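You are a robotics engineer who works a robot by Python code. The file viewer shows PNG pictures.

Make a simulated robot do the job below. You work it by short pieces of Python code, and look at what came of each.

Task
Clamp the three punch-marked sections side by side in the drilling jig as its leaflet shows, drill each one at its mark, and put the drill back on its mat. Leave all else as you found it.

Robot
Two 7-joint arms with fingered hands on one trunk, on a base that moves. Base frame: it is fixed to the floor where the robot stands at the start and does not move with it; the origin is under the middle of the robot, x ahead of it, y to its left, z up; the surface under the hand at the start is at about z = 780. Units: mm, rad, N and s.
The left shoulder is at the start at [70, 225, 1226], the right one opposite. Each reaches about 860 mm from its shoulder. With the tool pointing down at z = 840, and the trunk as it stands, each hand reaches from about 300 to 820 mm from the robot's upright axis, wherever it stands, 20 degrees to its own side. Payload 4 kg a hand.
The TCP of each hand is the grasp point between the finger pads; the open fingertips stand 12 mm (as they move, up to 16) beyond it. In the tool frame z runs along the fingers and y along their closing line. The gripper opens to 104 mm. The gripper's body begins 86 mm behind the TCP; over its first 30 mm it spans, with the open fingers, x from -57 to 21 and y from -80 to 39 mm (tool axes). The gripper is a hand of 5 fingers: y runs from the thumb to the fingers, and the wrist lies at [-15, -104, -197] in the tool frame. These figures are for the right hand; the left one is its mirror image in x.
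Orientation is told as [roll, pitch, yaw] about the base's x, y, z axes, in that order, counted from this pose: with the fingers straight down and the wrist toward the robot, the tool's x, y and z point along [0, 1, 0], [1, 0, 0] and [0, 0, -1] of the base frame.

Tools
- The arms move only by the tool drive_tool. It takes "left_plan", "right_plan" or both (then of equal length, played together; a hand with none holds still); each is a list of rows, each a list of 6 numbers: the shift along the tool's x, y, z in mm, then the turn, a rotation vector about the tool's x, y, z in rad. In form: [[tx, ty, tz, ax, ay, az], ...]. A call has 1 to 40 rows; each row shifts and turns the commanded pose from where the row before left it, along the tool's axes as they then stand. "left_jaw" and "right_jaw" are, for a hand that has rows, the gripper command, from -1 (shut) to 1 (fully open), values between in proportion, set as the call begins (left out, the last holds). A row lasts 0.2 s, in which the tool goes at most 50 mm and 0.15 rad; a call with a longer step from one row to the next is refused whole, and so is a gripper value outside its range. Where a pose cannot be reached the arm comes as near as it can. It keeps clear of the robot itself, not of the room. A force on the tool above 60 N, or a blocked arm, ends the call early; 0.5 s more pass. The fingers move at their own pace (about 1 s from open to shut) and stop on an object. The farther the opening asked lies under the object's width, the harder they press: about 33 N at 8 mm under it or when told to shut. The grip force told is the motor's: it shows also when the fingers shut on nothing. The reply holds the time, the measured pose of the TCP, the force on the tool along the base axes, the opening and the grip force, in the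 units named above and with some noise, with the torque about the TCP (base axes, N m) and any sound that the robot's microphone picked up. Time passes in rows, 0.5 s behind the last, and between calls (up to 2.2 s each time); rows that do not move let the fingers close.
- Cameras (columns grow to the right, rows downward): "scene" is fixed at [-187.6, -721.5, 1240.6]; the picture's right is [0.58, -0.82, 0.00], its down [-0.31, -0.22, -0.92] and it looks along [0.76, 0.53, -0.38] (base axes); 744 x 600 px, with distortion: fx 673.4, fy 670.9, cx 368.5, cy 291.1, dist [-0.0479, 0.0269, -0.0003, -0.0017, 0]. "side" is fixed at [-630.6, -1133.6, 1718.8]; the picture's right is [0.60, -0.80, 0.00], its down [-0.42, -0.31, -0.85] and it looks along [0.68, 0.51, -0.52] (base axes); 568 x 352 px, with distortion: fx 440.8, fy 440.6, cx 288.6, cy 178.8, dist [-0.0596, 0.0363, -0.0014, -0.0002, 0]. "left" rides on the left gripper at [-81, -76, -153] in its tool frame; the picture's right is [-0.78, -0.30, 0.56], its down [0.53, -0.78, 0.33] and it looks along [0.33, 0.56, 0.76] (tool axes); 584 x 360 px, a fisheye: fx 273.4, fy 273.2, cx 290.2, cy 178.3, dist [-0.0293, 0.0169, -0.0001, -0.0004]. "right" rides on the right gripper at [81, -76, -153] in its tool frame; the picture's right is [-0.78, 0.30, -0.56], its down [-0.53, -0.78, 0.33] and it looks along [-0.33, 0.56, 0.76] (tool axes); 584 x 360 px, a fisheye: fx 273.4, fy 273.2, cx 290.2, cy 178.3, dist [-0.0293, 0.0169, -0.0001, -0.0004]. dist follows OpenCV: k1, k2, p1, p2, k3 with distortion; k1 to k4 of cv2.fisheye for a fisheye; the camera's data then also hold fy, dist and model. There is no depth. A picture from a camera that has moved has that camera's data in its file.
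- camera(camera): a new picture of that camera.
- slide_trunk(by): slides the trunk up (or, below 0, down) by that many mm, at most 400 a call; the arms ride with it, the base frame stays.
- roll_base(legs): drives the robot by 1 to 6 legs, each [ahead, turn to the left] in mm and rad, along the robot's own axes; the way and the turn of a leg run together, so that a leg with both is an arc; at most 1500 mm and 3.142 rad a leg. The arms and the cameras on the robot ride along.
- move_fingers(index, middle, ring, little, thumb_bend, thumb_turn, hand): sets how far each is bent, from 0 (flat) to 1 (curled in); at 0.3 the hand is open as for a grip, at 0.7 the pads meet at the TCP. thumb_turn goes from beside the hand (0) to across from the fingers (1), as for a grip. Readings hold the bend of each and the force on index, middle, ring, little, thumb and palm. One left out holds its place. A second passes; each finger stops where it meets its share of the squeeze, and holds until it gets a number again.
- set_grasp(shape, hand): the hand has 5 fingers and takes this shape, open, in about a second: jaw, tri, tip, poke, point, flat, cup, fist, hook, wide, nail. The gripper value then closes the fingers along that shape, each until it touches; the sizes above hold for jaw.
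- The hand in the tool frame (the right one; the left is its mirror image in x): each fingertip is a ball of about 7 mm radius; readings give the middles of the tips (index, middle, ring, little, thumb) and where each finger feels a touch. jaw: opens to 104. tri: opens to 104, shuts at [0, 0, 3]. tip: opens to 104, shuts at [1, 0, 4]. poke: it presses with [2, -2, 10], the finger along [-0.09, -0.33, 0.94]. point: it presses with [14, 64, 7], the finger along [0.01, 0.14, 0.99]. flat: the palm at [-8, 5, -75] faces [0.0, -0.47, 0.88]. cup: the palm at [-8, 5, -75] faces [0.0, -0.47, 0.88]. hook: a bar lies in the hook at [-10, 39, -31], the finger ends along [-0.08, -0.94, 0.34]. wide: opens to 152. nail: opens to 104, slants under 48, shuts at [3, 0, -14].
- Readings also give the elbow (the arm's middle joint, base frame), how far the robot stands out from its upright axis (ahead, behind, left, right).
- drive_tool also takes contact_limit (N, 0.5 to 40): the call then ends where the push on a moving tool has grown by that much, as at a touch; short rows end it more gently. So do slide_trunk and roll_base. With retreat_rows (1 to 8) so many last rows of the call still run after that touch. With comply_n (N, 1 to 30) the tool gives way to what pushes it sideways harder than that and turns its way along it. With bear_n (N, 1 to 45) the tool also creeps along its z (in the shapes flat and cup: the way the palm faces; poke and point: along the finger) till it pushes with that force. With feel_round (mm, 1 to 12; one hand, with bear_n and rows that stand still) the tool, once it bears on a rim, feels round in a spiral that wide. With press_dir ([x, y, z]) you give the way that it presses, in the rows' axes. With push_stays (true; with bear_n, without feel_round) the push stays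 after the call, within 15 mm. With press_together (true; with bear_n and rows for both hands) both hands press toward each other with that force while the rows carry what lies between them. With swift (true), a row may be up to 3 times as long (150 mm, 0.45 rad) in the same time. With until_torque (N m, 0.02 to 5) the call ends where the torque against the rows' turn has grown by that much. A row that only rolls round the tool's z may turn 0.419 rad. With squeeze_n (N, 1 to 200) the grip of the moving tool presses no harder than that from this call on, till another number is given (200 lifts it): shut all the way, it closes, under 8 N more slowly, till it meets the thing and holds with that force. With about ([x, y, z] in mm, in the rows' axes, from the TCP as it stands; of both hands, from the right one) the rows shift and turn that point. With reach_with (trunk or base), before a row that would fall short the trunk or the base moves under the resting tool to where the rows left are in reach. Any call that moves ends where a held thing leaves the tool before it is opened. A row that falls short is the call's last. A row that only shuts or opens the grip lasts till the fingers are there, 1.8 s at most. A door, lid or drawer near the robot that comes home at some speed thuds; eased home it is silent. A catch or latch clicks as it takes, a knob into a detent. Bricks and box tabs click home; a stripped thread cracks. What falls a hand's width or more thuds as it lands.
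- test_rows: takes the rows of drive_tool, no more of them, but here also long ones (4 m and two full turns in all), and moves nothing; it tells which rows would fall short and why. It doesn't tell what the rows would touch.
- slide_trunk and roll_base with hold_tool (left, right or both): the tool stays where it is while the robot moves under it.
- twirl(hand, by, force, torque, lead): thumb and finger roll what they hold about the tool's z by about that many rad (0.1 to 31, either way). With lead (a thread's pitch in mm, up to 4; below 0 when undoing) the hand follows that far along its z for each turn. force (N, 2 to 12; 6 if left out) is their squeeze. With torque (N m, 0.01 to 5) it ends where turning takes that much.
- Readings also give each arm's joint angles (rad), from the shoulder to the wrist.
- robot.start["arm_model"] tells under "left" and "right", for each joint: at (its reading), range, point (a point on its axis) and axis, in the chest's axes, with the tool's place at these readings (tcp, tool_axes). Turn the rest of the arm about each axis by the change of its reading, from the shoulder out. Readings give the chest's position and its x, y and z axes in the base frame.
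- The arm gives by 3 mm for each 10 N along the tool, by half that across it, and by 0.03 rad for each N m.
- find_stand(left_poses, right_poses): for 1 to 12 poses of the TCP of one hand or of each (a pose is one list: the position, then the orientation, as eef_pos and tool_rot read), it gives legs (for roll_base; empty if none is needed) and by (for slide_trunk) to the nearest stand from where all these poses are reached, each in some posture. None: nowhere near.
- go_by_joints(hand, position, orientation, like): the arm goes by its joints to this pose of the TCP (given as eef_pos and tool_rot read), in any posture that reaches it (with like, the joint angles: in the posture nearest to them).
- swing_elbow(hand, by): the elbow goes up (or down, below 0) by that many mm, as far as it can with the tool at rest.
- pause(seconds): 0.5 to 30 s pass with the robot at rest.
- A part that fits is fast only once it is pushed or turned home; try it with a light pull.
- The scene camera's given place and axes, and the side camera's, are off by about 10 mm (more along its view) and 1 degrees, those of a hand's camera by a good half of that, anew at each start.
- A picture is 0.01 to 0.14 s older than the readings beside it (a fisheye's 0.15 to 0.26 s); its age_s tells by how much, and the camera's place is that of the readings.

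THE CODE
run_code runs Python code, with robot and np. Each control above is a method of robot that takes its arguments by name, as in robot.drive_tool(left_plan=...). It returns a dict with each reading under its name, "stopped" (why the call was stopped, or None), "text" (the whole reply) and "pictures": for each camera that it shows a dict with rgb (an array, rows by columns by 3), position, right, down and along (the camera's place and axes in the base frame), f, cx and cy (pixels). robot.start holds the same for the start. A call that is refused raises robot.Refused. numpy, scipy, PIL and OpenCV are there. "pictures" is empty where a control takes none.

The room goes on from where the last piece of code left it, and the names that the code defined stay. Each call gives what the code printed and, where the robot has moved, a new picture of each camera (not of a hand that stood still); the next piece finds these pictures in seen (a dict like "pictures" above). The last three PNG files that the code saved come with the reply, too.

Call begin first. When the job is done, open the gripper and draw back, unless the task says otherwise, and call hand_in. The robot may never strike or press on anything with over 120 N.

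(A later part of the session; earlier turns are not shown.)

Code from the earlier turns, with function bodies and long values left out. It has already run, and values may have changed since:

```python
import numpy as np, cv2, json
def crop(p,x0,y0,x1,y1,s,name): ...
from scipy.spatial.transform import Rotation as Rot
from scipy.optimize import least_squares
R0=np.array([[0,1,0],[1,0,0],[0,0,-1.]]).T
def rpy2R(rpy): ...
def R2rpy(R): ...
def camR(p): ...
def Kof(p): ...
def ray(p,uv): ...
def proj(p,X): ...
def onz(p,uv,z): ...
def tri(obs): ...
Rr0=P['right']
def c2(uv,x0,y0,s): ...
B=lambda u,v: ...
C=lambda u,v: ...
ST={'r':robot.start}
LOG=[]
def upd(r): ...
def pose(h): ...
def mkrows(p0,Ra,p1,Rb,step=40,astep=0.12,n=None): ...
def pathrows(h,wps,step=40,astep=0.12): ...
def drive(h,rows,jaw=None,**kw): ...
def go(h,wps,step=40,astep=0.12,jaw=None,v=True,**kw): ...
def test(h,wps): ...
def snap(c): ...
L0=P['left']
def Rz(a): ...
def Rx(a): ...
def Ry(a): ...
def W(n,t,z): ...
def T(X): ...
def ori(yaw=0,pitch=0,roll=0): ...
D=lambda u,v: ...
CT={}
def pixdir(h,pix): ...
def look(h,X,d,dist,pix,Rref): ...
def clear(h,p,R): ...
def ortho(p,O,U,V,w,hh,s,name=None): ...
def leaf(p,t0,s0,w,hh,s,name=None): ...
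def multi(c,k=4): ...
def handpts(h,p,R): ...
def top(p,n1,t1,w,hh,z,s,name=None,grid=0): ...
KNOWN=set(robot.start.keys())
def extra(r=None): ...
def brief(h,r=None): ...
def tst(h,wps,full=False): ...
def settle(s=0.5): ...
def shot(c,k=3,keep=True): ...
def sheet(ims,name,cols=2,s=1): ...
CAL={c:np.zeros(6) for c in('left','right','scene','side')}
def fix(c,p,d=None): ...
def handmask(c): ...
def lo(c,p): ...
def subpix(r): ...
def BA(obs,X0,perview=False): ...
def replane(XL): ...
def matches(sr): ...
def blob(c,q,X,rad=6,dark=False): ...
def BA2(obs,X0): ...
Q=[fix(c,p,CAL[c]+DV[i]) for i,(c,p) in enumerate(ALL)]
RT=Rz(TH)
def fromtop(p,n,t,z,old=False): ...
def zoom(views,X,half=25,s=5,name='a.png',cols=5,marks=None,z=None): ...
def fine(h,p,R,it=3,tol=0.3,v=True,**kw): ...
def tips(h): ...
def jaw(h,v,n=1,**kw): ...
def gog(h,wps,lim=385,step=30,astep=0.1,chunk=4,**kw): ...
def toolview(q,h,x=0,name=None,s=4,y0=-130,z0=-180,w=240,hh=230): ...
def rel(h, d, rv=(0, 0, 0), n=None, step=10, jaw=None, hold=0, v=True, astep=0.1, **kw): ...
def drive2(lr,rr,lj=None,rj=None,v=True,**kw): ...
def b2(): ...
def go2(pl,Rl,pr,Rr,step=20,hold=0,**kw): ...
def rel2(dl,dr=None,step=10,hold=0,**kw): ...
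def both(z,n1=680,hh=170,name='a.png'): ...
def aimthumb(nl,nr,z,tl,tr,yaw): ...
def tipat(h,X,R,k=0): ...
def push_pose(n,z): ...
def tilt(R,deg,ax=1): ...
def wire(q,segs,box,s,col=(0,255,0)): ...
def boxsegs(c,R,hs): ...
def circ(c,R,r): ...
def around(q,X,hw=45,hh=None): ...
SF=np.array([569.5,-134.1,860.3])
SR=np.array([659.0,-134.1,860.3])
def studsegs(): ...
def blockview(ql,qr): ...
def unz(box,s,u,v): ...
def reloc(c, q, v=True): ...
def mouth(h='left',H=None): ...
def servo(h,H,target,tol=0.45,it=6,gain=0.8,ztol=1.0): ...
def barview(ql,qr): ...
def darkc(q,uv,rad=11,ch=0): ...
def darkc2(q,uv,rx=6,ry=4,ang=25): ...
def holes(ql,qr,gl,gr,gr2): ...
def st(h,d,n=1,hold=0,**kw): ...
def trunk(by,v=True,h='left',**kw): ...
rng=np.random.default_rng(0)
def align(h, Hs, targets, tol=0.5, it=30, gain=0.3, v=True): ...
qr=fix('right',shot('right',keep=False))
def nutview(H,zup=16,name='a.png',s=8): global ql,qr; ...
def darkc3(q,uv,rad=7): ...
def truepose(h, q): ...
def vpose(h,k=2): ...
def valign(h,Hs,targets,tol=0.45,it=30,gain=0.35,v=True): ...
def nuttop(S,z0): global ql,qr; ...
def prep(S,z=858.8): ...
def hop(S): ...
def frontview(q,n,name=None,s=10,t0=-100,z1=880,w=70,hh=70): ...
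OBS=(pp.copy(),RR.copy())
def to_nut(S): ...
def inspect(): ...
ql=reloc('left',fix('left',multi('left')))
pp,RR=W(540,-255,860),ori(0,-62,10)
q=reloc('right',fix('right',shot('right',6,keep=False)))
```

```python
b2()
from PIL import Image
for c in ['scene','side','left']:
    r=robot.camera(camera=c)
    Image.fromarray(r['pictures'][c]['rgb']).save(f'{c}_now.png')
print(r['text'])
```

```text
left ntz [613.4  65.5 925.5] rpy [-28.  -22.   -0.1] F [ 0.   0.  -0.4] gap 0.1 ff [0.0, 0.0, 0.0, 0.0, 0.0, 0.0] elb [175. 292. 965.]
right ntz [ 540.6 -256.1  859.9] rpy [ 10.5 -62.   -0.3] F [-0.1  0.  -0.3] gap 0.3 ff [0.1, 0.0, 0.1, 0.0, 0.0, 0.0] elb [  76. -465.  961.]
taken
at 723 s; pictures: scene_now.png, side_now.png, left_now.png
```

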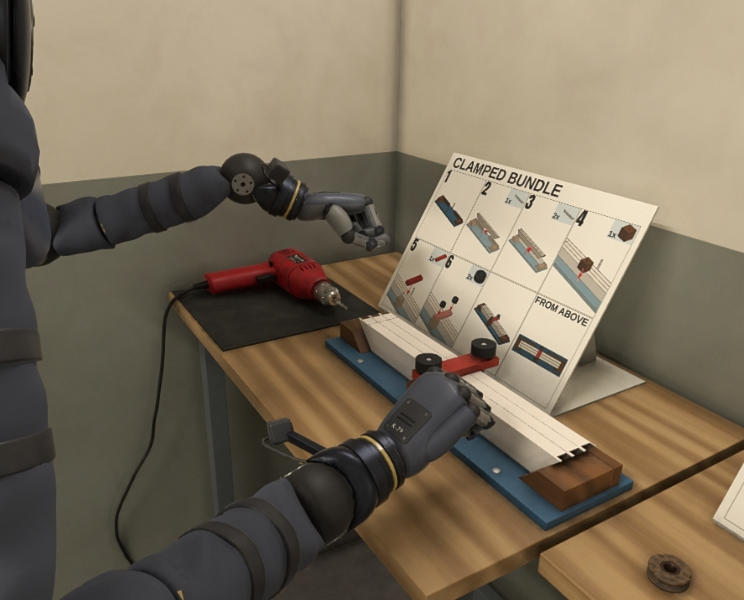

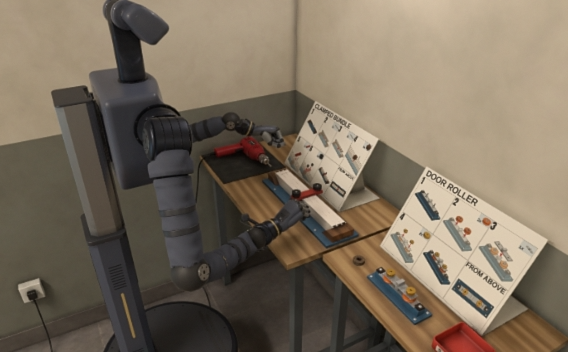

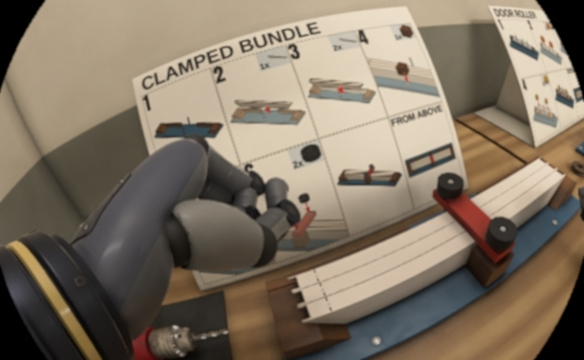

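```python
print(CT, CAL, R0, RT)
print(len(Q))
ims=[Q[4],Q[20],Rr0,L0]
sheet(ims,'dr_views.png',2,1.5)
print(ST['r']['text'])
```

```text
{'left': (array([ -81.,  -76., -153.]), array([[-0.777,  0.534,  0.333],
       [-0.297, -0.778,  0.554],
       [ 0.555,  0.332,  0.763]])), 'right': (array([  81.,  -76., -153.]), array([[-0.776, -0.534, -0.336],
       [ 0.295, -0.778,  0.555],
       [-0.558,  0.332,  0.761]]))} {'left': array([ 7.143, -4.479, -3.278,  0.001,  0.008,  0.005]), 'right': array([ 1.227, -0.078, -2.128,  0.005, -0.   ,  0.01 ]), 'scene': array([ -7.77 ,  -4.79 , -10.85 ,   0.015,   0.011,  -0.011]), 'side': array([0., 0., 0., 0., 0., 0.])} [[ 0.  1.  0.]
 [ 1.  0.  0.]
 [ 0.  0. -1.]] [[ 0.91   0.414  0.   ]
 [-0.414  0.91  -0.   ]
 [-0.     0.     1.   ]]
21
time: 723.5
left_eef_pos: [585.6, -194.1, 925.5]
left_tool_rot: [-0.488, -0.384, -0.428]
left_force: [-0.5, 0.1, -0.3]
left_mean force: [0.04, 0.01, -0.35]
left_torque: [0.04, 0.0, 0.02]
left_finger_gap: 0.1
left_gripper_force: 0.0
left_shape: fist
left_bend: [1.0, 1.0, 1.0, 1.0, 0.86, 0.84]
left_finger forces: [0.0, 0.0, 0.0, 0.0, 0.0, 0.0]
left_fingertips: [[-5.2, -5.6, -57.8], [10.1, -6.4, -56.8], [24.7, -9.9, -63.5], [36.7, -10.0, -67.4], [-20.3, 17.8, -19.8]]
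left_joint angles: [0.192, 0.501, -0.321, 1.876, 0.543, -0.737, 0.518]
left_elbow: [280.2, 193.9, 965.1]
right_eef_pos: [386.2, -456.8, 859.9]
right_tool_rot: [0.183, -1.082, -0.432]
right_force: [0.1, -0.1, -0.2]
right_mean force: [-0.11, 0.09, -0.27]
right_torque: [-0.01, 0.02, -0.02]
right_finger_gap: 0.3
right_gripper_force: 0.1
right_shape: fist
right_bend: [1.0, 1.0, 1.0, 1.0, 0.86, 0.85]
right_finger forces: [0.1, 0.0, 0.1, 0.0, 0.0, 0.0]
right_fingertips: [[5.9, -5.3, -58.1], [-10.4, -6.9, -57.3], [-25.0, -9.7, -63.3], [-36.9, -10.4, -66.5], [20.0, 17.2, -19.3]]
right_joint angles: [-0.15, 0.517, -0.583, 1.709, -1.969, -0.628, 2.428]
right_elbow: [-122.9, -454.4, 961.1]
trunk travel left (down, up): [-747.0, 193.0]
robot x, y, heading: [-7.5, -93.0, -0.426]
stands out: [605.0, 270.0, 453.0, 458.0]
chest position: [-5.4, -93.1, 1252.2]
chest axes: [[0.9105, -0.4136, -0.0001], [0.4136, 0.9105, 0.0001], [0.0001, -0.0001, 1.0]]
at 723 s; pictures: dr_views.png
```

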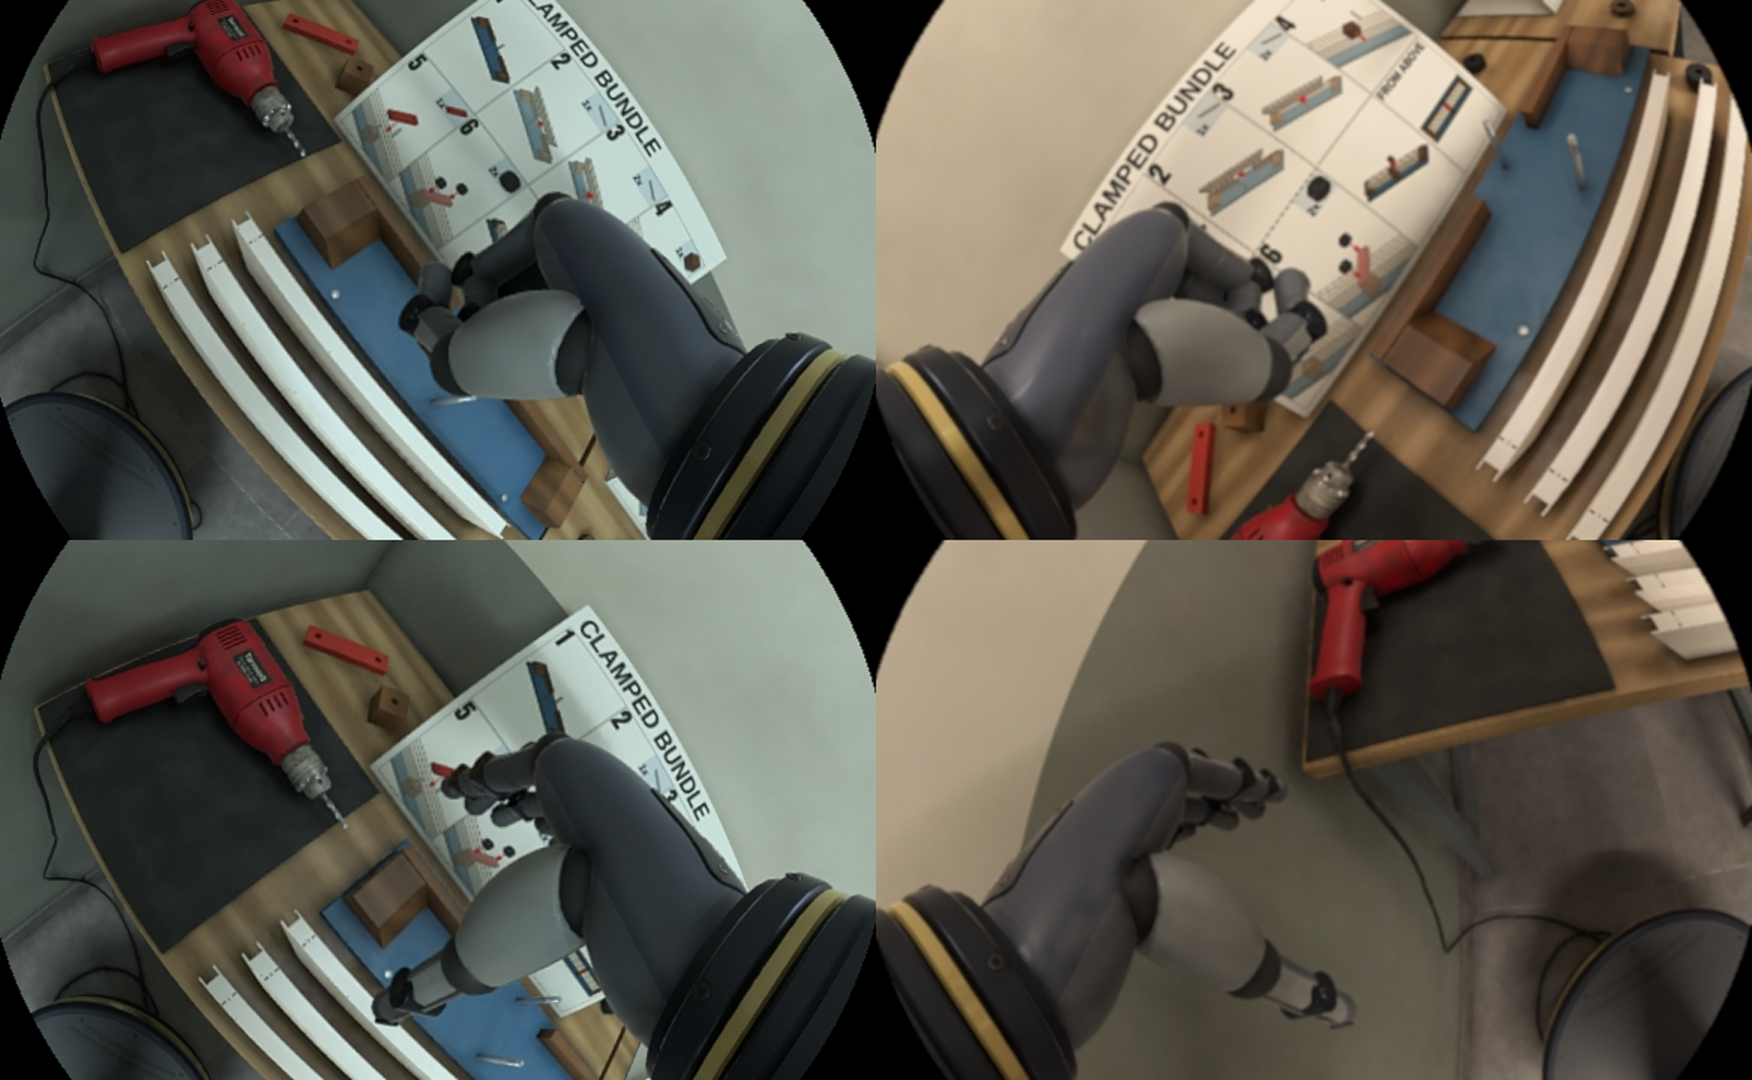

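```python
qa=Q[4];qb=fix('right',Rr0);qc=fix('left',L0);qs=fix('scene',snap('scene'))
for q in (qa,qb,qc,qs): print(T(q['position']))
a=top(qa,720,470,340,340,810,2.4,None,20);b=top(qb,720,470,340,340,810,2.4,None,20);c=top(qc,720,470,340,340,810,2.4,None,20);d=top(qs,720,470,340,340,810,2.4,None,20)
sheet([a,b,c,d],'dr_top.png',2)
for L in LOG[-400:]:
    t=L.get('text','')
    if 'roll' in t and ('stroke' in t or 'wrist' in t): print(L['time'],[l for l in t.split('\n') if l.split(':')[0] not in KNOWN], L.get('right_torque'),L.get('right_eef_pos'),L.get('right_tool_rot'))
```

```text
[ 375.598    5.619 1156.06 ]
[ 420.067  146.25  1162.33 ]
[ 222.606  247.286 1055.815]
[ 116.787 -737.605 1249.184]
451.1 ['left_mean force: [0.05, -0.1, 0.07]', 'right_mean force: [-0.3, 0.33, 0.02]', 'fingers rolled: 12.531', 'strokes: 18'] [-0.01, -0.01, 0.01] [544.6, -394.7, 860.4] [0.002, -0.003, -0.429]
533.3 ['left_mean force: [0.18, -0.08, -0.05]', 'right_mean force: [-0.38, 0.28, 0.06]', 'fingers rolled: 12.479', 'strokes: 19'] [0.01, -0.02, -0.01] [464.6, -358.5, 862.9] [0.002, -0.001, -0.426]
552.5 ['left_mean force: [0.13, 0.05, 0.03]', 'right_mean force: [-0.43, 0.37, 0.13]', 'fingers rolled: 2.705', 'strokes: 4'] [0.03, -0.01, -0.01] [463.5, -358.7, 859.0] [0.002, -0.001, -0.426]
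658.2 ['left_mean force: [-0.01, 0.07, 0.04]', 'right_mean force: [-10.93, -37.46, 13.67]', 'right_touch: [-, -, -, -, [-11.3, -33.3, 11.4]]', 'fingers rolled: 8.517', 'strokes: 13'] [-0.03, 0.36, 1.05] [534.5, -432.5, 856.6] [-0.002, -0.044, -1.422]
712.3 ['left_mean force: [-0.03, 0.06, -0.01]', 'right_mean force: [1.34, -0.83, 0.78]', 'fingers rolled: 2.845', 'strokes: 6'] [0.0, 0.0, 0.02] [460.5, -358.2, 852.2] [0.005, -0.023, 0.88]
at 723 s; pictures: dr_top.png
```

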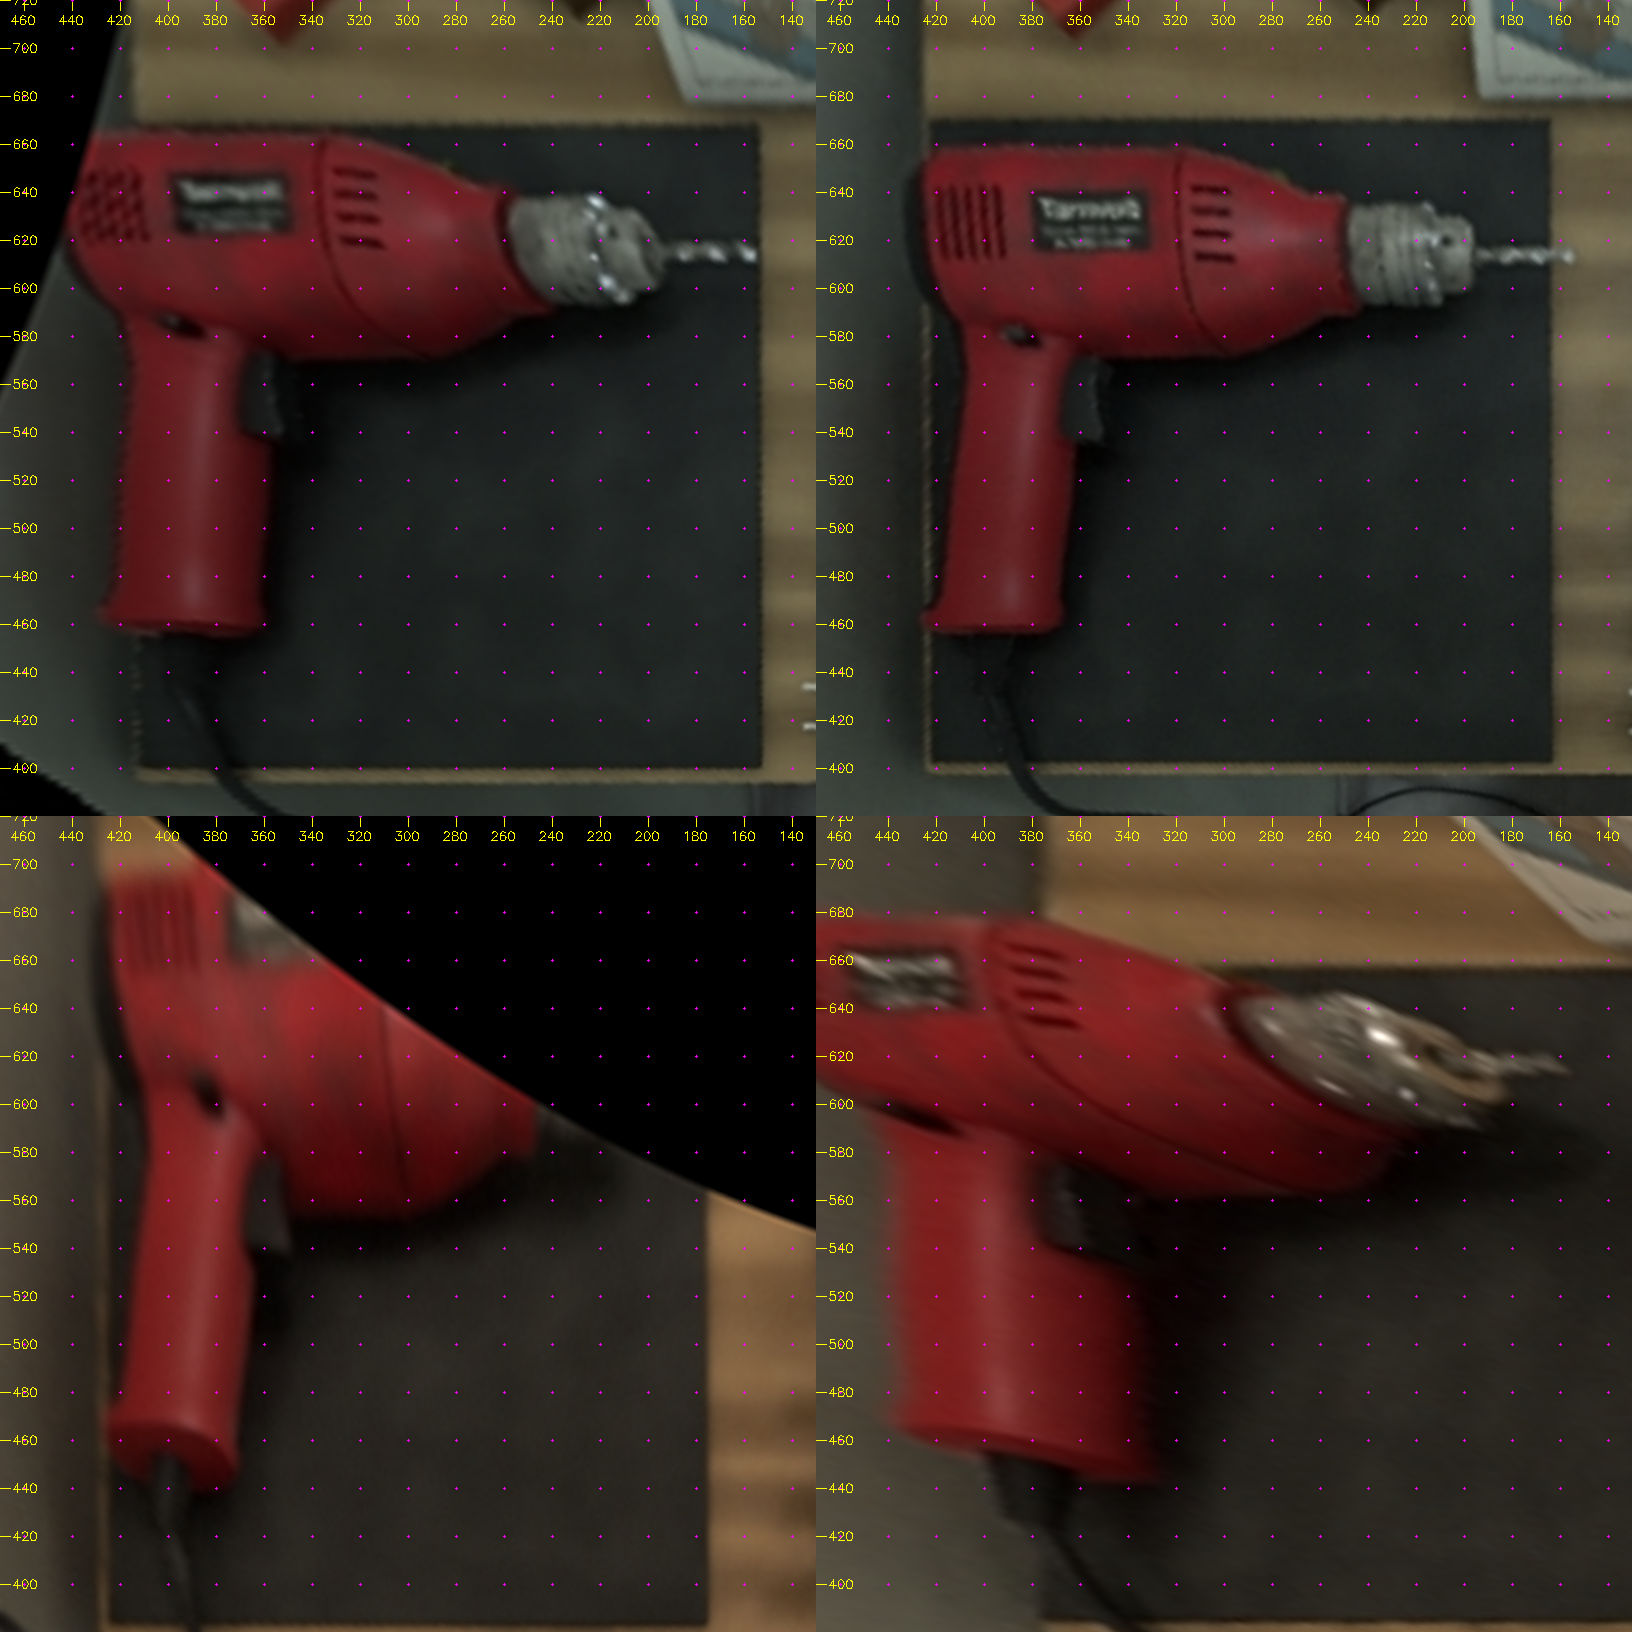

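```python
AM=robot.start['arm_model']
import pprint; pprint.pprint(AM,width=200,compact=True)
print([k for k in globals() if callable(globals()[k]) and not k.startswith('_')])
r=robot.find_stand(right_poses=[list(W(615,325,803))+list(R2rpy(ori(0))),list(W(615,325,900))+list(R2rpy(ori(0)))]);print(r['text'])
```

```text
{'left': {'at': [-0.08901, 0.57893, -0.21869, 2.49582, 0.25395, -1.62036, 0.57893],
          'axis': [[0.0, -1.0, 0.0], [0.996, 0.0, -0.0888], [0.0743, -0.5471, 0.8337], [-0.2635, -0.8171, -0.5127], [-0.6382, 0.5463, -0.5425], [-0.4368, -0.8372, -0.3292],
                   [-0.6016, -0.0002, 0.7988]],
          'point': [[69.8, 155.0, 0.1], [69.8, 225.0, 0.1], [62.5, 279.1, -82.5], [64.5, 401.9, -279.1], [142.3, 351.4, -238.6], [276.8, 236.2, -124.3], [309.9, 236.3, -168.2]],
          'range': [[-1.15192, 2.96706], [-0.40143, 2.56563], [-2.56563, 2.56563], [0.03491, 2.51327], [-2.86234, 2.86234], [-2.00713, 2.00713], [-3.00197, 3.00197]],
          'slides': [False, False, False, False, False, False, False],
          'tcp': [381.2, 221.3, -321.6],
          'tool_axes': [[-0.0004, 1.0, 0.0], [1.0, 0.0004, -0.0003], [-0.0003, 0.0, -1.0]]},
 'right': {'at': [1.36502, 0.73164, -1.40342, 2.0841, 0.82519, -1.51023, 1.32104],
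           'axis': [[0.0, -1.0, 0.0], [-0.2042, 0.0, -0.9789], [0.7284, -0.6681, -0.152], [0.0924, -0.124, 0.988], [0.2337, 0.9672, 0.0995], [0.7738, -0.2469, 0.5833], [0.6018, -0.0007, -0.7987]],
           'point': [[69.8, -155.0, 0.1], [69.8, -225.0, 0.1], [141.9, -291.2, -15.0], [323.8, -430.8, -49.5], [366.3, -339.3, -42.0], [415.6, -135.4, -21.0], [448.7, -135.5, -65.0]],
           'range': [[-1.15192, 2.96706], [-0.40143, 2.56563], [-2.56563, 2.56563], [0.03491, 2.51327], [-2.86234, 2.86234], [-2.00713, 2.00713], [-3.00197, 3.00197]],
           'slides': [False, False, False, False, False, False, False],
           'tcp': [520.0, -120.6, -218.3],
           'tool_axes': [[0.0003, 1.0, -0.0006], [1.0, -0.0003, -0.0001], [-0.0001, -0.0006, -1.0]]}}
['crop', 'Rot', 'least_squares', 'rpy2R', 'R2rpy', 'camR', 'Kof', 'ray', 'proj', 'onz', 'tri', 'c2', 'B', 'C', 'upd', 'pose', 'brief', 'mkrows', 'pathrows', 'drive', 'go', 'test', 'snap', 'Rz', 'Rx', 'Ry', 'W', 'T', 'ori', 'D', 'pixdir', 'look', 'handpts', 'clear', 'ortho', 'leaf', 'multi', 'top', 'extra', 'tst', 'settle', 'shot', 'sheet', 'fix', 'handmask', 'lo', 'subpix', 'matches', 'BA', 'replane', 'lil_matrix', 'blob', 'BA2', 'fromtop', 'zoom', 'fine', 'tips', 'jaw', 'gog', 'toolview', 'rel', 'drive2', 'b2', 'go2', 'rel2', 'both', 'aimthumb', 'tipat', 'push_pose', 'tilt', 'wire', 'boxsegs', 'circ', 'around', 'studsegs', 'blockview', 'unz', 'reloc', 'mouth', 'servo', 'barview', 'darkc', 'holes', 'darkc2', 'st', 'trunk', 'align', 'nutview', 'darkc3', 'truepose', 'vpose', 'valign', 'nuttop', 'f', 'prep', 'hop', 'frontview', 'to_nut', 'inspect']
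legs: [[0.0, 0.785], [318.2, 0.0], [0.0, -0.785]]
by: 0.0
at 723 s; pictures: scene, side
```

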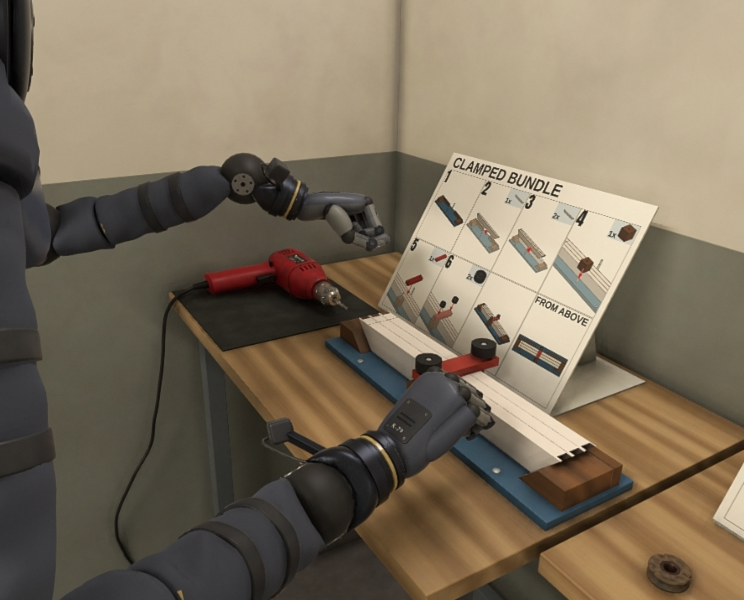

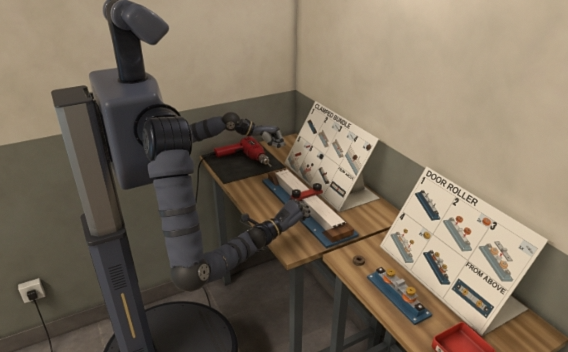

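```python
def FK(h,q):
    m=AM[h];Rr_=np.eye(3);pp=np.zeros(3);pts=[]
    for i in range(7):
        a=np.array(m['axis'][i]);a=a/np.linalg.norm(a);c=np.array(m['point'][i])
        pts.append(Rr_@c+pp)
        Ri=Rot.from_rotvec(a*(q[i]-m['at'][i])).as_matrix()
        pp=pp+Rr_@(c-Ri@c);Rr_=Rr_@Ri
    return Rr_@np.array(m['tcp'])+pp,Rr_@np.array(m['tool_axes']).T,np.array(pts)
def stand(n=None,t=None,hd=None,z=None):
    r=ST['r'];c=T(r['chest position']);h0=np.degrees(r['robot x, y, heading'][2])+24.433
    n=c[0] if n is None else n;t=c[1] if t is None else t;z=c[2] if z is None else z;hd=h0 if hd is None else hd
    return W(n,t,z),RT@Rz(np.radians(hd))
def IK(h,p,R,S,q0=None,seeds=8,w=0.0):
    c,Rc=S;pc=Rc.T@(p-c);Rl=Rc.T@R;rg=np.array(AM[h]['range']);out=[]
    mid=rg.mean(1);hw=(rg[:,1]-rg[:,0])/2
    def f(q):
        a,A,_=FK(h,q);return np.r_[(a-pc),200*Rot.from_matrix(A.T@Rl).as_rotvec(),0.5*((q-mid)/hw)**3, w*(q-(q0 if q0 is not None else mid))]
    for k in range(seeds):
        x0=np.clip(np.array(q0 if (q0 is not None and k==0) else mid+hw*rng.uniform(-.6,.6,7)),rg[:,0]+.02,rg[:,1]-.02)
        o=least_squares(f,x0,bounds=(rg[:,0]+.01,rg[:,1]-.01),max_nfev=60)
        e=np.linalg.norm(o.fun[:6]);pts=T(c+FK(h,o.x)[2]@Rc.T)
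        out.append((e,o.x,pts))
    out.sort(key=lambda a:(round(a[0]),np.abs((a[1]-mid)/hw).max()))
    return out
for h in('left','right'):
    c,Rc=stand();a,A,pts=FK(h,ST['r'][h+'_joint angles']);print(T(c+Rc@a),T(pose(h)[0]),T(c+pts@Rc.T).round())
print(T(stand()[0]))
for (n,t,hd) in [(32,-87,35),(32,-87,50),(32,-87,65),(100,-40,30),(100,-40,45),(110,20,20),(110,20,35)]:
    for z in (1150,1250):
        o=IK('right',W(615,330,803),ori(0),stand(n,t,hd,z),seeds=5)[0]
        print(n,t,hd,z,'err',round(o[0],1),o[1].round(2),'elb',o[2][3].round())
```

```text
[614.412  66.213 926.357] [613.442  65.502 925.5  ] [[ 103.   68. 1252.]
 [ 103.  138. 1252.]
 [ 120.  186. 1167.]
 [ 178.  291.  969.]
 [ 273.  258.  981.]
 [ 455.  172. 1042.]
 [ 500.  151. 1019.]]
[ 540.49  -255.835  861.044] [ 540.559 -256.149  859.9  ] [[ 103. -242. 1252.]
 [ 103. -312. 1252.]
 [  91. -361. 1167.]
 [  76. -466.  961.]
 [ 155. -420.  916.]
 [ 322. -306.  859.]
 [ 376. -298.  868.]]
[  33.592  -86.996 1252.2  ]
32 -87 35 1150 err 0.0 [ 1.27 -0.29 -1.39  0.34  0.57 -1.24  1.42] elb [ 397.   33. 1062.]
32 -87 35 1250 err 20.1 [ 1.14 -0.36 -1.58  0.13  0.65 -0.95  1.49] elb [ 364.   37. 1123.]
32 -87 50 1150 err 0.0 [ 1.4   0.28 -1.77  1.02  0.9  -1.37  1.8 ] elb [ 509.   18. 1091.]
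32 -87 50 1250 err 0.0 [ 1.02  0.14 -1.23  0.74  0.36 -1.3   1.61] elb [ 454.   21. 1084.]
32 -87 65 1150 err 0.0 [ 1.25  0.74 -1.53  1.37  0.74 -1.53  1.87] elb [ 557.   16. 1070.]
32 -87 65 1250 err 0.0 [ 0.91  0.6  -1.2   1.16  0.44 -1.43  1.78] elb [ 517.   16. 1082.]
100 -40 30 1150 err 0.0 [ 1.25 -0.13 -1.55  0.96  0.63 -1.5   1.7 ] elb [ 509.    8. 1047.]
100 -40 30 1250 err 0.0 [ 1.06 -0.24 -1.52  0.64  0.45 -1.28  1.67] elb [ 462.   24. 1096.]
100 -40 45 1150 err 0.0 [ 1.27  0.28 -1.58  1.33  0.69 -1.61  1.89] elb [ 578.   17. 1054.]
100 -40 45 1250 err 0.0 [ 0.65 -0.01 -0.67  1.11 -0.25 -1.52  1.38] elb [446.  11. 996.]
110 20 20 1150 err 0.0 [ 1.05 -0.19 -1.32  1.1   0.32 -1.6   1.53] elb [489.   5. 996.]
110 20 20 1250 err 0.0 [ 0.97 -0.25 -1.46  0.83  0.3  -1.35  1.61] elb [ 462.   17. 1073.]
110 20 35 1150 err 0.0 [ 1.05  0.18 -1.32  1.42  0.41 -1.74  1.7 ] elb [555.   8. 993.]
110 20 35 1250 err 0.0 [ 0.94  0.13 -1.4   1.21  0.31 -1.52  1.75] elb [ 529.   10. 1057.]
at 723 s; pictures: none, as the robot has not moved
```

```python
go('right',[(W(530,-250,890),ori(-3,-30,5))],step=20)
to_nut(SR); brief('right')
prep(SR,z=857.5); brief('right'); print(tips('right'))
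ql=reloc('left',fix('left',shot('left',keep=False)))
sheet([wire(ql,[circ(W(SR[0],SR[1],861.5),RT,16.5)],around(ql,W(SR[0],SR[1],860),50),6)],'a.png',1)
```

```text
right t 725.1 ntz [ 529.  -249.4  890.6] rpy [  5.  -29.8  -2.7] F [-0.1 -0.2 -0.3] Tq [ 0.04  0.02 -0.02] gap 0.3 gf 0.0 ff [0.0, 0.1, 0.0, 0.0, 0.0, 0.0] elb [ 107. -473.  964.] stopped: None
trunk -31.799999999999955 chest z 1220.1 F [0.6 0.7 0.9] stopped None
right t 732.8 ntz [ 659.8 -135.1  873.3] rpy [ 0.1 -0.1 -0.1] F [0.6 0.7 0.9] Tq [0.01 0.04 0.  ] gap 39.7 gf 0.1 ff [0.0, 0.1, 0.0, 0.0, 0.1, 0.0] elb [ 333. -351.  982.] stopped: None
aligned after 9 err [[1.1, -0.69]] z [np.float64(870.0)]
trunk -15.5 chest z 1206.1 F [-0.6 -0.6  0.1] stopped None
trunk -0.7999999999999545 chest z 1206.1 F [0.3 0.3 0.3] stopped None
right t 739.9 ntz [ 660.6 -136.   855.4] rpy [-0.1 -0.1 -0.1] F [0.3 0.3 0.3] Tq [-0.01 -0.04 -0.01] gap 39.7 gf 0.1 ff [0.0, 0.1, 0.1, 0.1, 0.0, 0.0] elb [ 332. -350.  971.] stopped: None
[[ 688.238 -136.178  849.655]
 [ 656.218 -144.675  903.1  ]
 [ 653.677 -161.163  910.511]
 [ 653.347 -172.657  916.522]
 [ 631.332 -136.086  852.542]]
left leaflet 46 screws 2 before [0.13 0.3 ] rms 0.14 [0.28 0.19 2.52] [ 1.7 -0.4  1.1]
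at 740 s; pictures: scene, right, left, side, a.png
```

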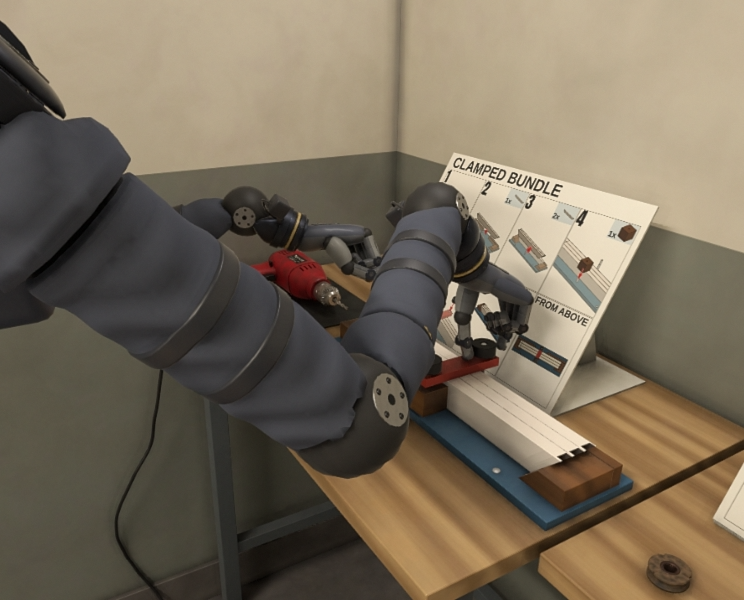

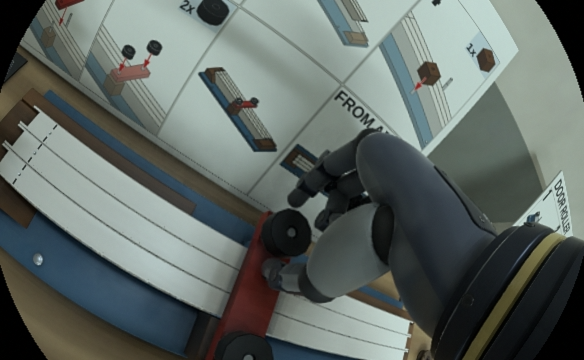

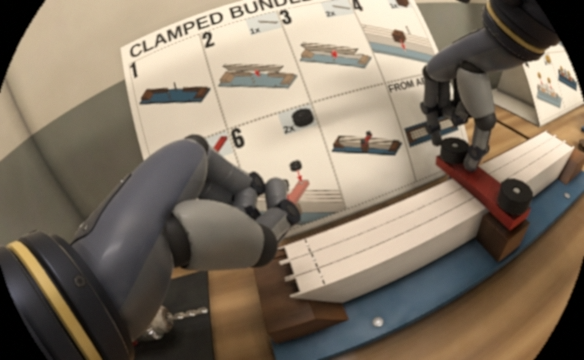

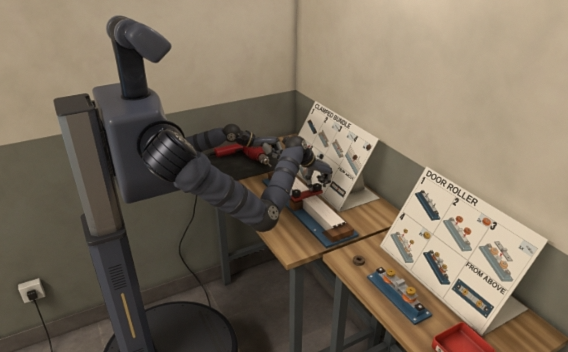

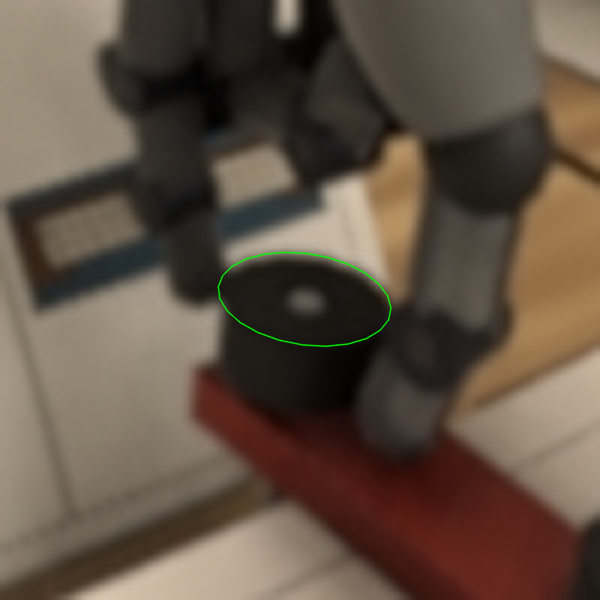

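```python
trunk(3,h='right')
align('right',[np.array([0.5,-0.5,3.])],[SR],tol=0.8,it=14);brief('right')
jaw('right',-1,3,squeeze_n=22);brief('right')
for k in range(3):
    r=drive('right',[[0,0,0,0,0,0.02]]*5,until_torque=0.35);brief('right')
    if r['stopped']: break
```

```text
trunk 3 chest z 1206.1 F [0.1 0.8 0.4] stopped None
aligned after 0 err [[-0.13, -0.53]] z [np.float64(856.0)]
right t 741.0 ntz [ 659.6 -134.1  859. ] rpy [-0.1 -0.1 -0.1] F [0.1 0.8 0.4] Tq [ 0.01 -0.    0.  ] gap 39.7 gf 0.0 ff [0.0, 0.0, 0.1, 0.0, 0.0, 0.0] elb [ 332. -349.  973.] stopped: None
right t 742.7 ntz [ 660.2 -130.8  858.3] rpy [ 0.2 -0.2  0.3] F [-0.3  3.1 -0.3] Tq [0.03 0.06 0.11] gap 23.6 gf 22.0 ff [21.7, 0.0, 0.1, 0.1, 19.7, 0.0] elb [ 334. -346.  972.] stopped: None
   >> left_mean force: [-0.01, -0.07, -0.05]
   >> right_mean force: [0.42, 1.71, 0.08]
   >> right_touch: [[0.7, 13.4, 4.0], -, -, -, [-2.1, -18.8, 2.3]]
right t 744.1 ntz [ 660.3 -130.2  858.4] rpy [ 0.1  0.  -5.2] F [ 0.5  5.4 -0.3] Tq [0.01 0.   0.17] gap 22.1 gf 22.0 ff [22.3, 0.1, 0.0, 0.0, 19.2, 0.0] elb [ 334. -339.  970.] stopped: None
   >> right_touch: [[1.5, 14.0, 4.3], -, -, -, [-1.9, -18.4, 3.7]]
right t 745.3 ntz [ 662.3 -130.   858.4] rpy [ -0.   -0.2 -10.8] F [ 0.8  6.2 -0.2] Tq [0.03 0.01 0.27] gap 22.0 gf 21.9 ff [22.8, 0.0, 0.1, 0.0, 18.5, 0.0] elb [ 336. -329.  971.] stopped: None
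   >> right_touch: [[0.1, 13.3, 4.0], -, -, -, [-0.8, -18.1, 2.8]]
right t 746.6 ntz [ 662.7 -130.4  858.4] rpy [ -0.   -0.3 -16.5] F [2.2 7.  0.3] Tq [ 0.03 -0.02  0.31] gap 22.0 gf 21.9 ff [23.9, 0.0, 0.0, 0.0, 18.9, 0.0] elb [ 337. -319.  969.] stopped: None
   >> right_touch: [[1.2, 14.1, 3.3], -, -, -, [1.5, -18.4, 3.1]]
at 747 s; pictures: scene, right, side
```

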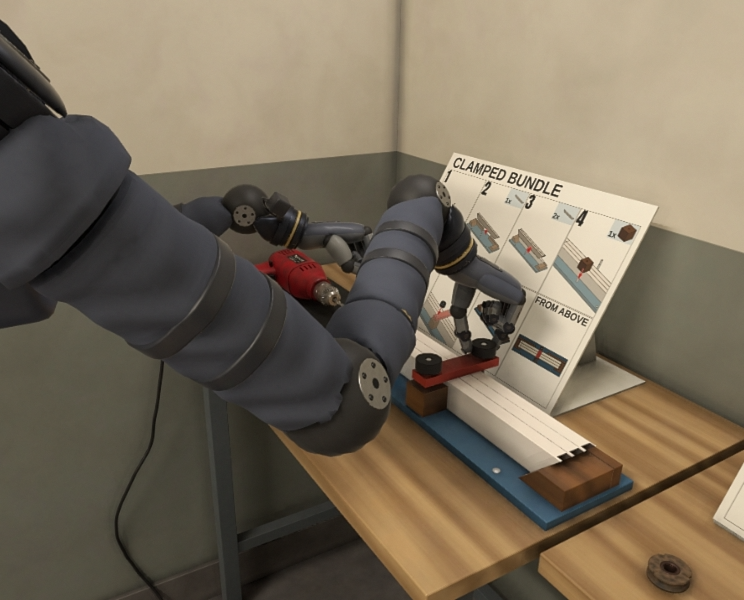

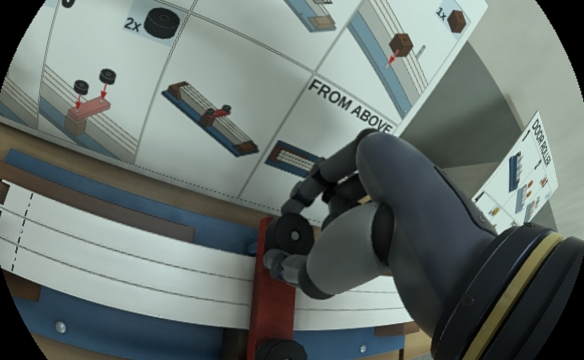

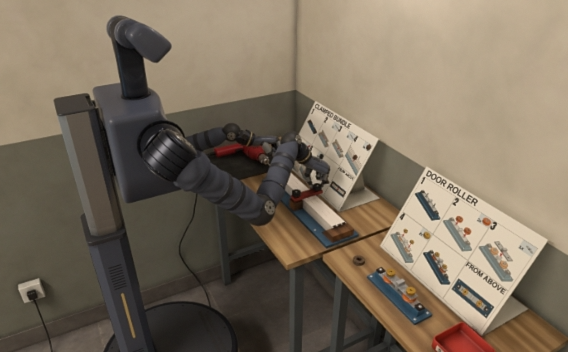

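```python
for k in range(4):
    r=drive('right',[[0,0,0,0,0,0.02]]*4+[[0]*6]*2,until_torque=0.3);brief('right')
    if r['stopped'] or abs(r['right_torque'][2])>0.45: break
```

```text
right t 748.2 ntz [ 662.3 -128.7  858.5] rpy [  0.2  -0.3 -21.3] F [4.9 8.1 0. ] Tq [-0.01 -0.04  0.1 ] gap 21.6 gf 22.0 ff [17.7, 0.1, 0.1, 0.0, 16.5, 0.1] elb [ 334. -310.  975.] stopped: None
   >> left_mean force: [-0.24, 0.17, 0.16]
   >> right_mean force: [8.42, 4.47, -0.2]
   >> right_touch: [[0.1, 13.4, 3.9], -, -, -, [5.4, -13.9, 1.6]]
right t 749.5 ntz [ 661.2 -129.   858.3] rpy [  0.2  -0.4 -26.2] F [ 7.5 10.8 -0.3] Tq [ 0.01 -0.    0.04] gap 21.9 gf 21.9 ff [19.3, 0.0, 0.0, 0.0, 19.1, 0.0] elb [ 339. -300.  974.] stopped: None
   >> left_mean force: [-0.49, 0.36, 0.45]
   >> right_mean force: [10.86, 6.32, 0.05]
   >> right_touch: [[0.6, 12.8, 3.7], -, -, -, [4.2, -13.3, 2.1]]
right t 750.8 ntz [ 663.5 -127.8  858.8] rpy [  0.7  -0.4 -30.9] F [ 7.8 11.3  0. ] Tq [0.03 0.   0.05] gap 21.4 gf 22.1 ff [19.9, 0.0, 0.1, 0.1, 20.0, 0.1] elb [ 340. -290.  973.] stopped: None
   >> left_mean force: [-0.31, 0.12, -0.44]
   >> right_mean force: [11.79, 6.76, -0.17]
   >> right_touch: [[0.3, 13.2, 4.4], -, -, -, [2.3, -14.0, 2.6]]
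right t 752.1 ntz [ 663.5 -126.8  859.8] rpy [  0.5  -0.5 -35.3] F [ 9.2 12.5  0. ] Tq [ 0.04 -0.    0.05] gap 21.4 gf 21.4 ff [20.8, 0.1, 0.0, 0.0, 19.8, 0.0] elb [ 346. -288.  983.] stopped: None
   >> left_mean force: [0.15, -0.37, 0.07]
   >> right_mean force: [13.87, 7.13, -0.05]
   >> right_touch: [[1.5, 12.8, 3.7], -, -, -, [-0.5, -15.2, 2.1]]
at 752 s; pictures: scene, right, side
```

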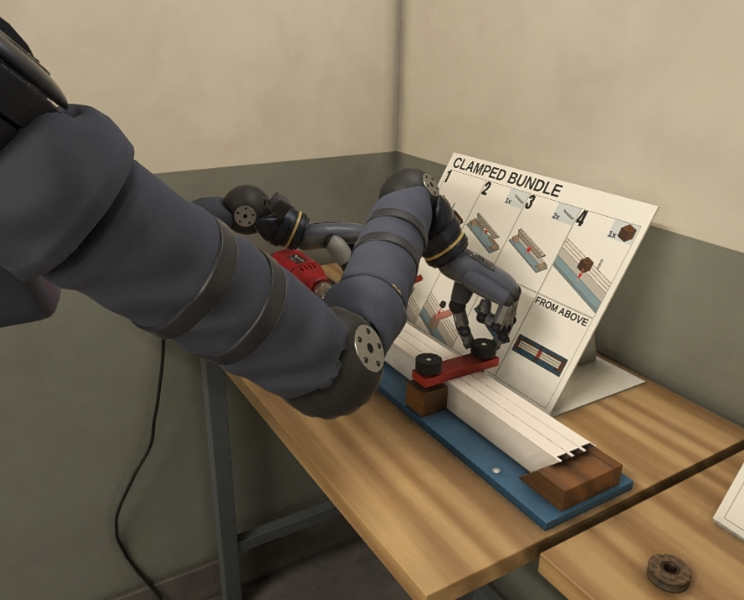

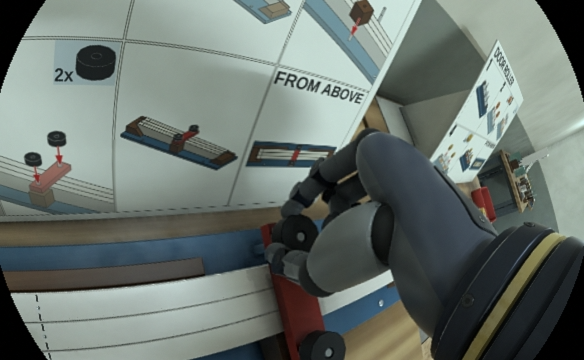

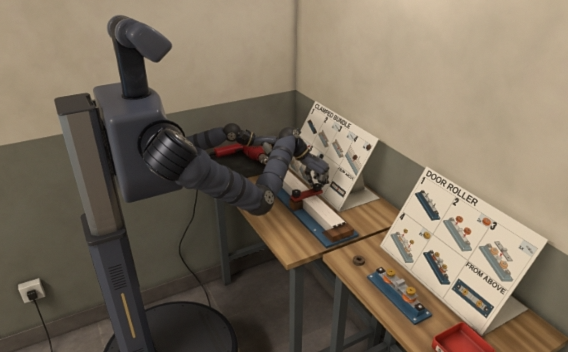

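```python
jaw('right',-0.18,3);brief('right')
trunk(20,h='right',contact_limit=3)
go('right',[(W(SR[0]+1,SR[1],pose('right')[0][2]),ori(0))],step=10,astep=0.08)
qn=reloc('right',fix('right',shot('right',4,keep=False)))
def gam(q,g=0.45): return dict(q,rgb=(255*(q['rgb']/255.)**g).astype(np.uint8))
a=top(gam(qn),SR[0]+25,SR[1]+25,50,50,861.5,10)
qo=reloc('right',fix('right',seen['right']))
b=top(gam(qo),SR[0]+25,SR[1]+25,50,50,861.5,10)
c=top(gam(qr),SR[0]+25,SR[1]+25,50,50,861.5,10)
print(T(qr['position']))
sheet([a,b,c],'a.png',3)
```

```text
right t 754.7 ntz [ 664.7 -125.6  858.9] rpy [  0.8  -0.4 -35. ] F [ 0.   0.1 -0.2] Tq [-0.   -0.04  0.02] gap 45.2 gf 0.0 ff [0.0, 0.1, 0.1, 0.0, 0.0, 0.0] elb [ 345. -286.  985.] stopped: None
   >> left_mean force: [-0.02, 0.07, 0.1]
   >> right_mean force: [4.51, 3.08, 0.08]
trunk 20 chest z 1226.3 F [ 0.5 -0.4  0.5] stopped None
right t 758.5 ntz [ 661.1 -133.9  880. ] rpy [ 0.2 -0.3  0.1] F [ 0.   0.4 -0.3] Tq [-0.    0.01  0.  ] gap 45.0 gf 0.1 ff [0.0, 0.0, 0.0, 0.0, 0.1, 0.1] elb [ 334. -356.  995.] stopped: None
right leaflet 33 screws 1 before [-0.15 -0.88] rms 0.11 [-0.09 -0.66 -0.31] [ 0.3 -0.4  0.7]
right leaflet 23 screws 0 before [-0.31  0.27] rms 0.15 [-0.27  0.13 -0.17] [-0.7  0.3  0.4]
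[ 494.639  -54.93  1015.371]
at 759 s; pictures: scene, right, left, side, a.png
```

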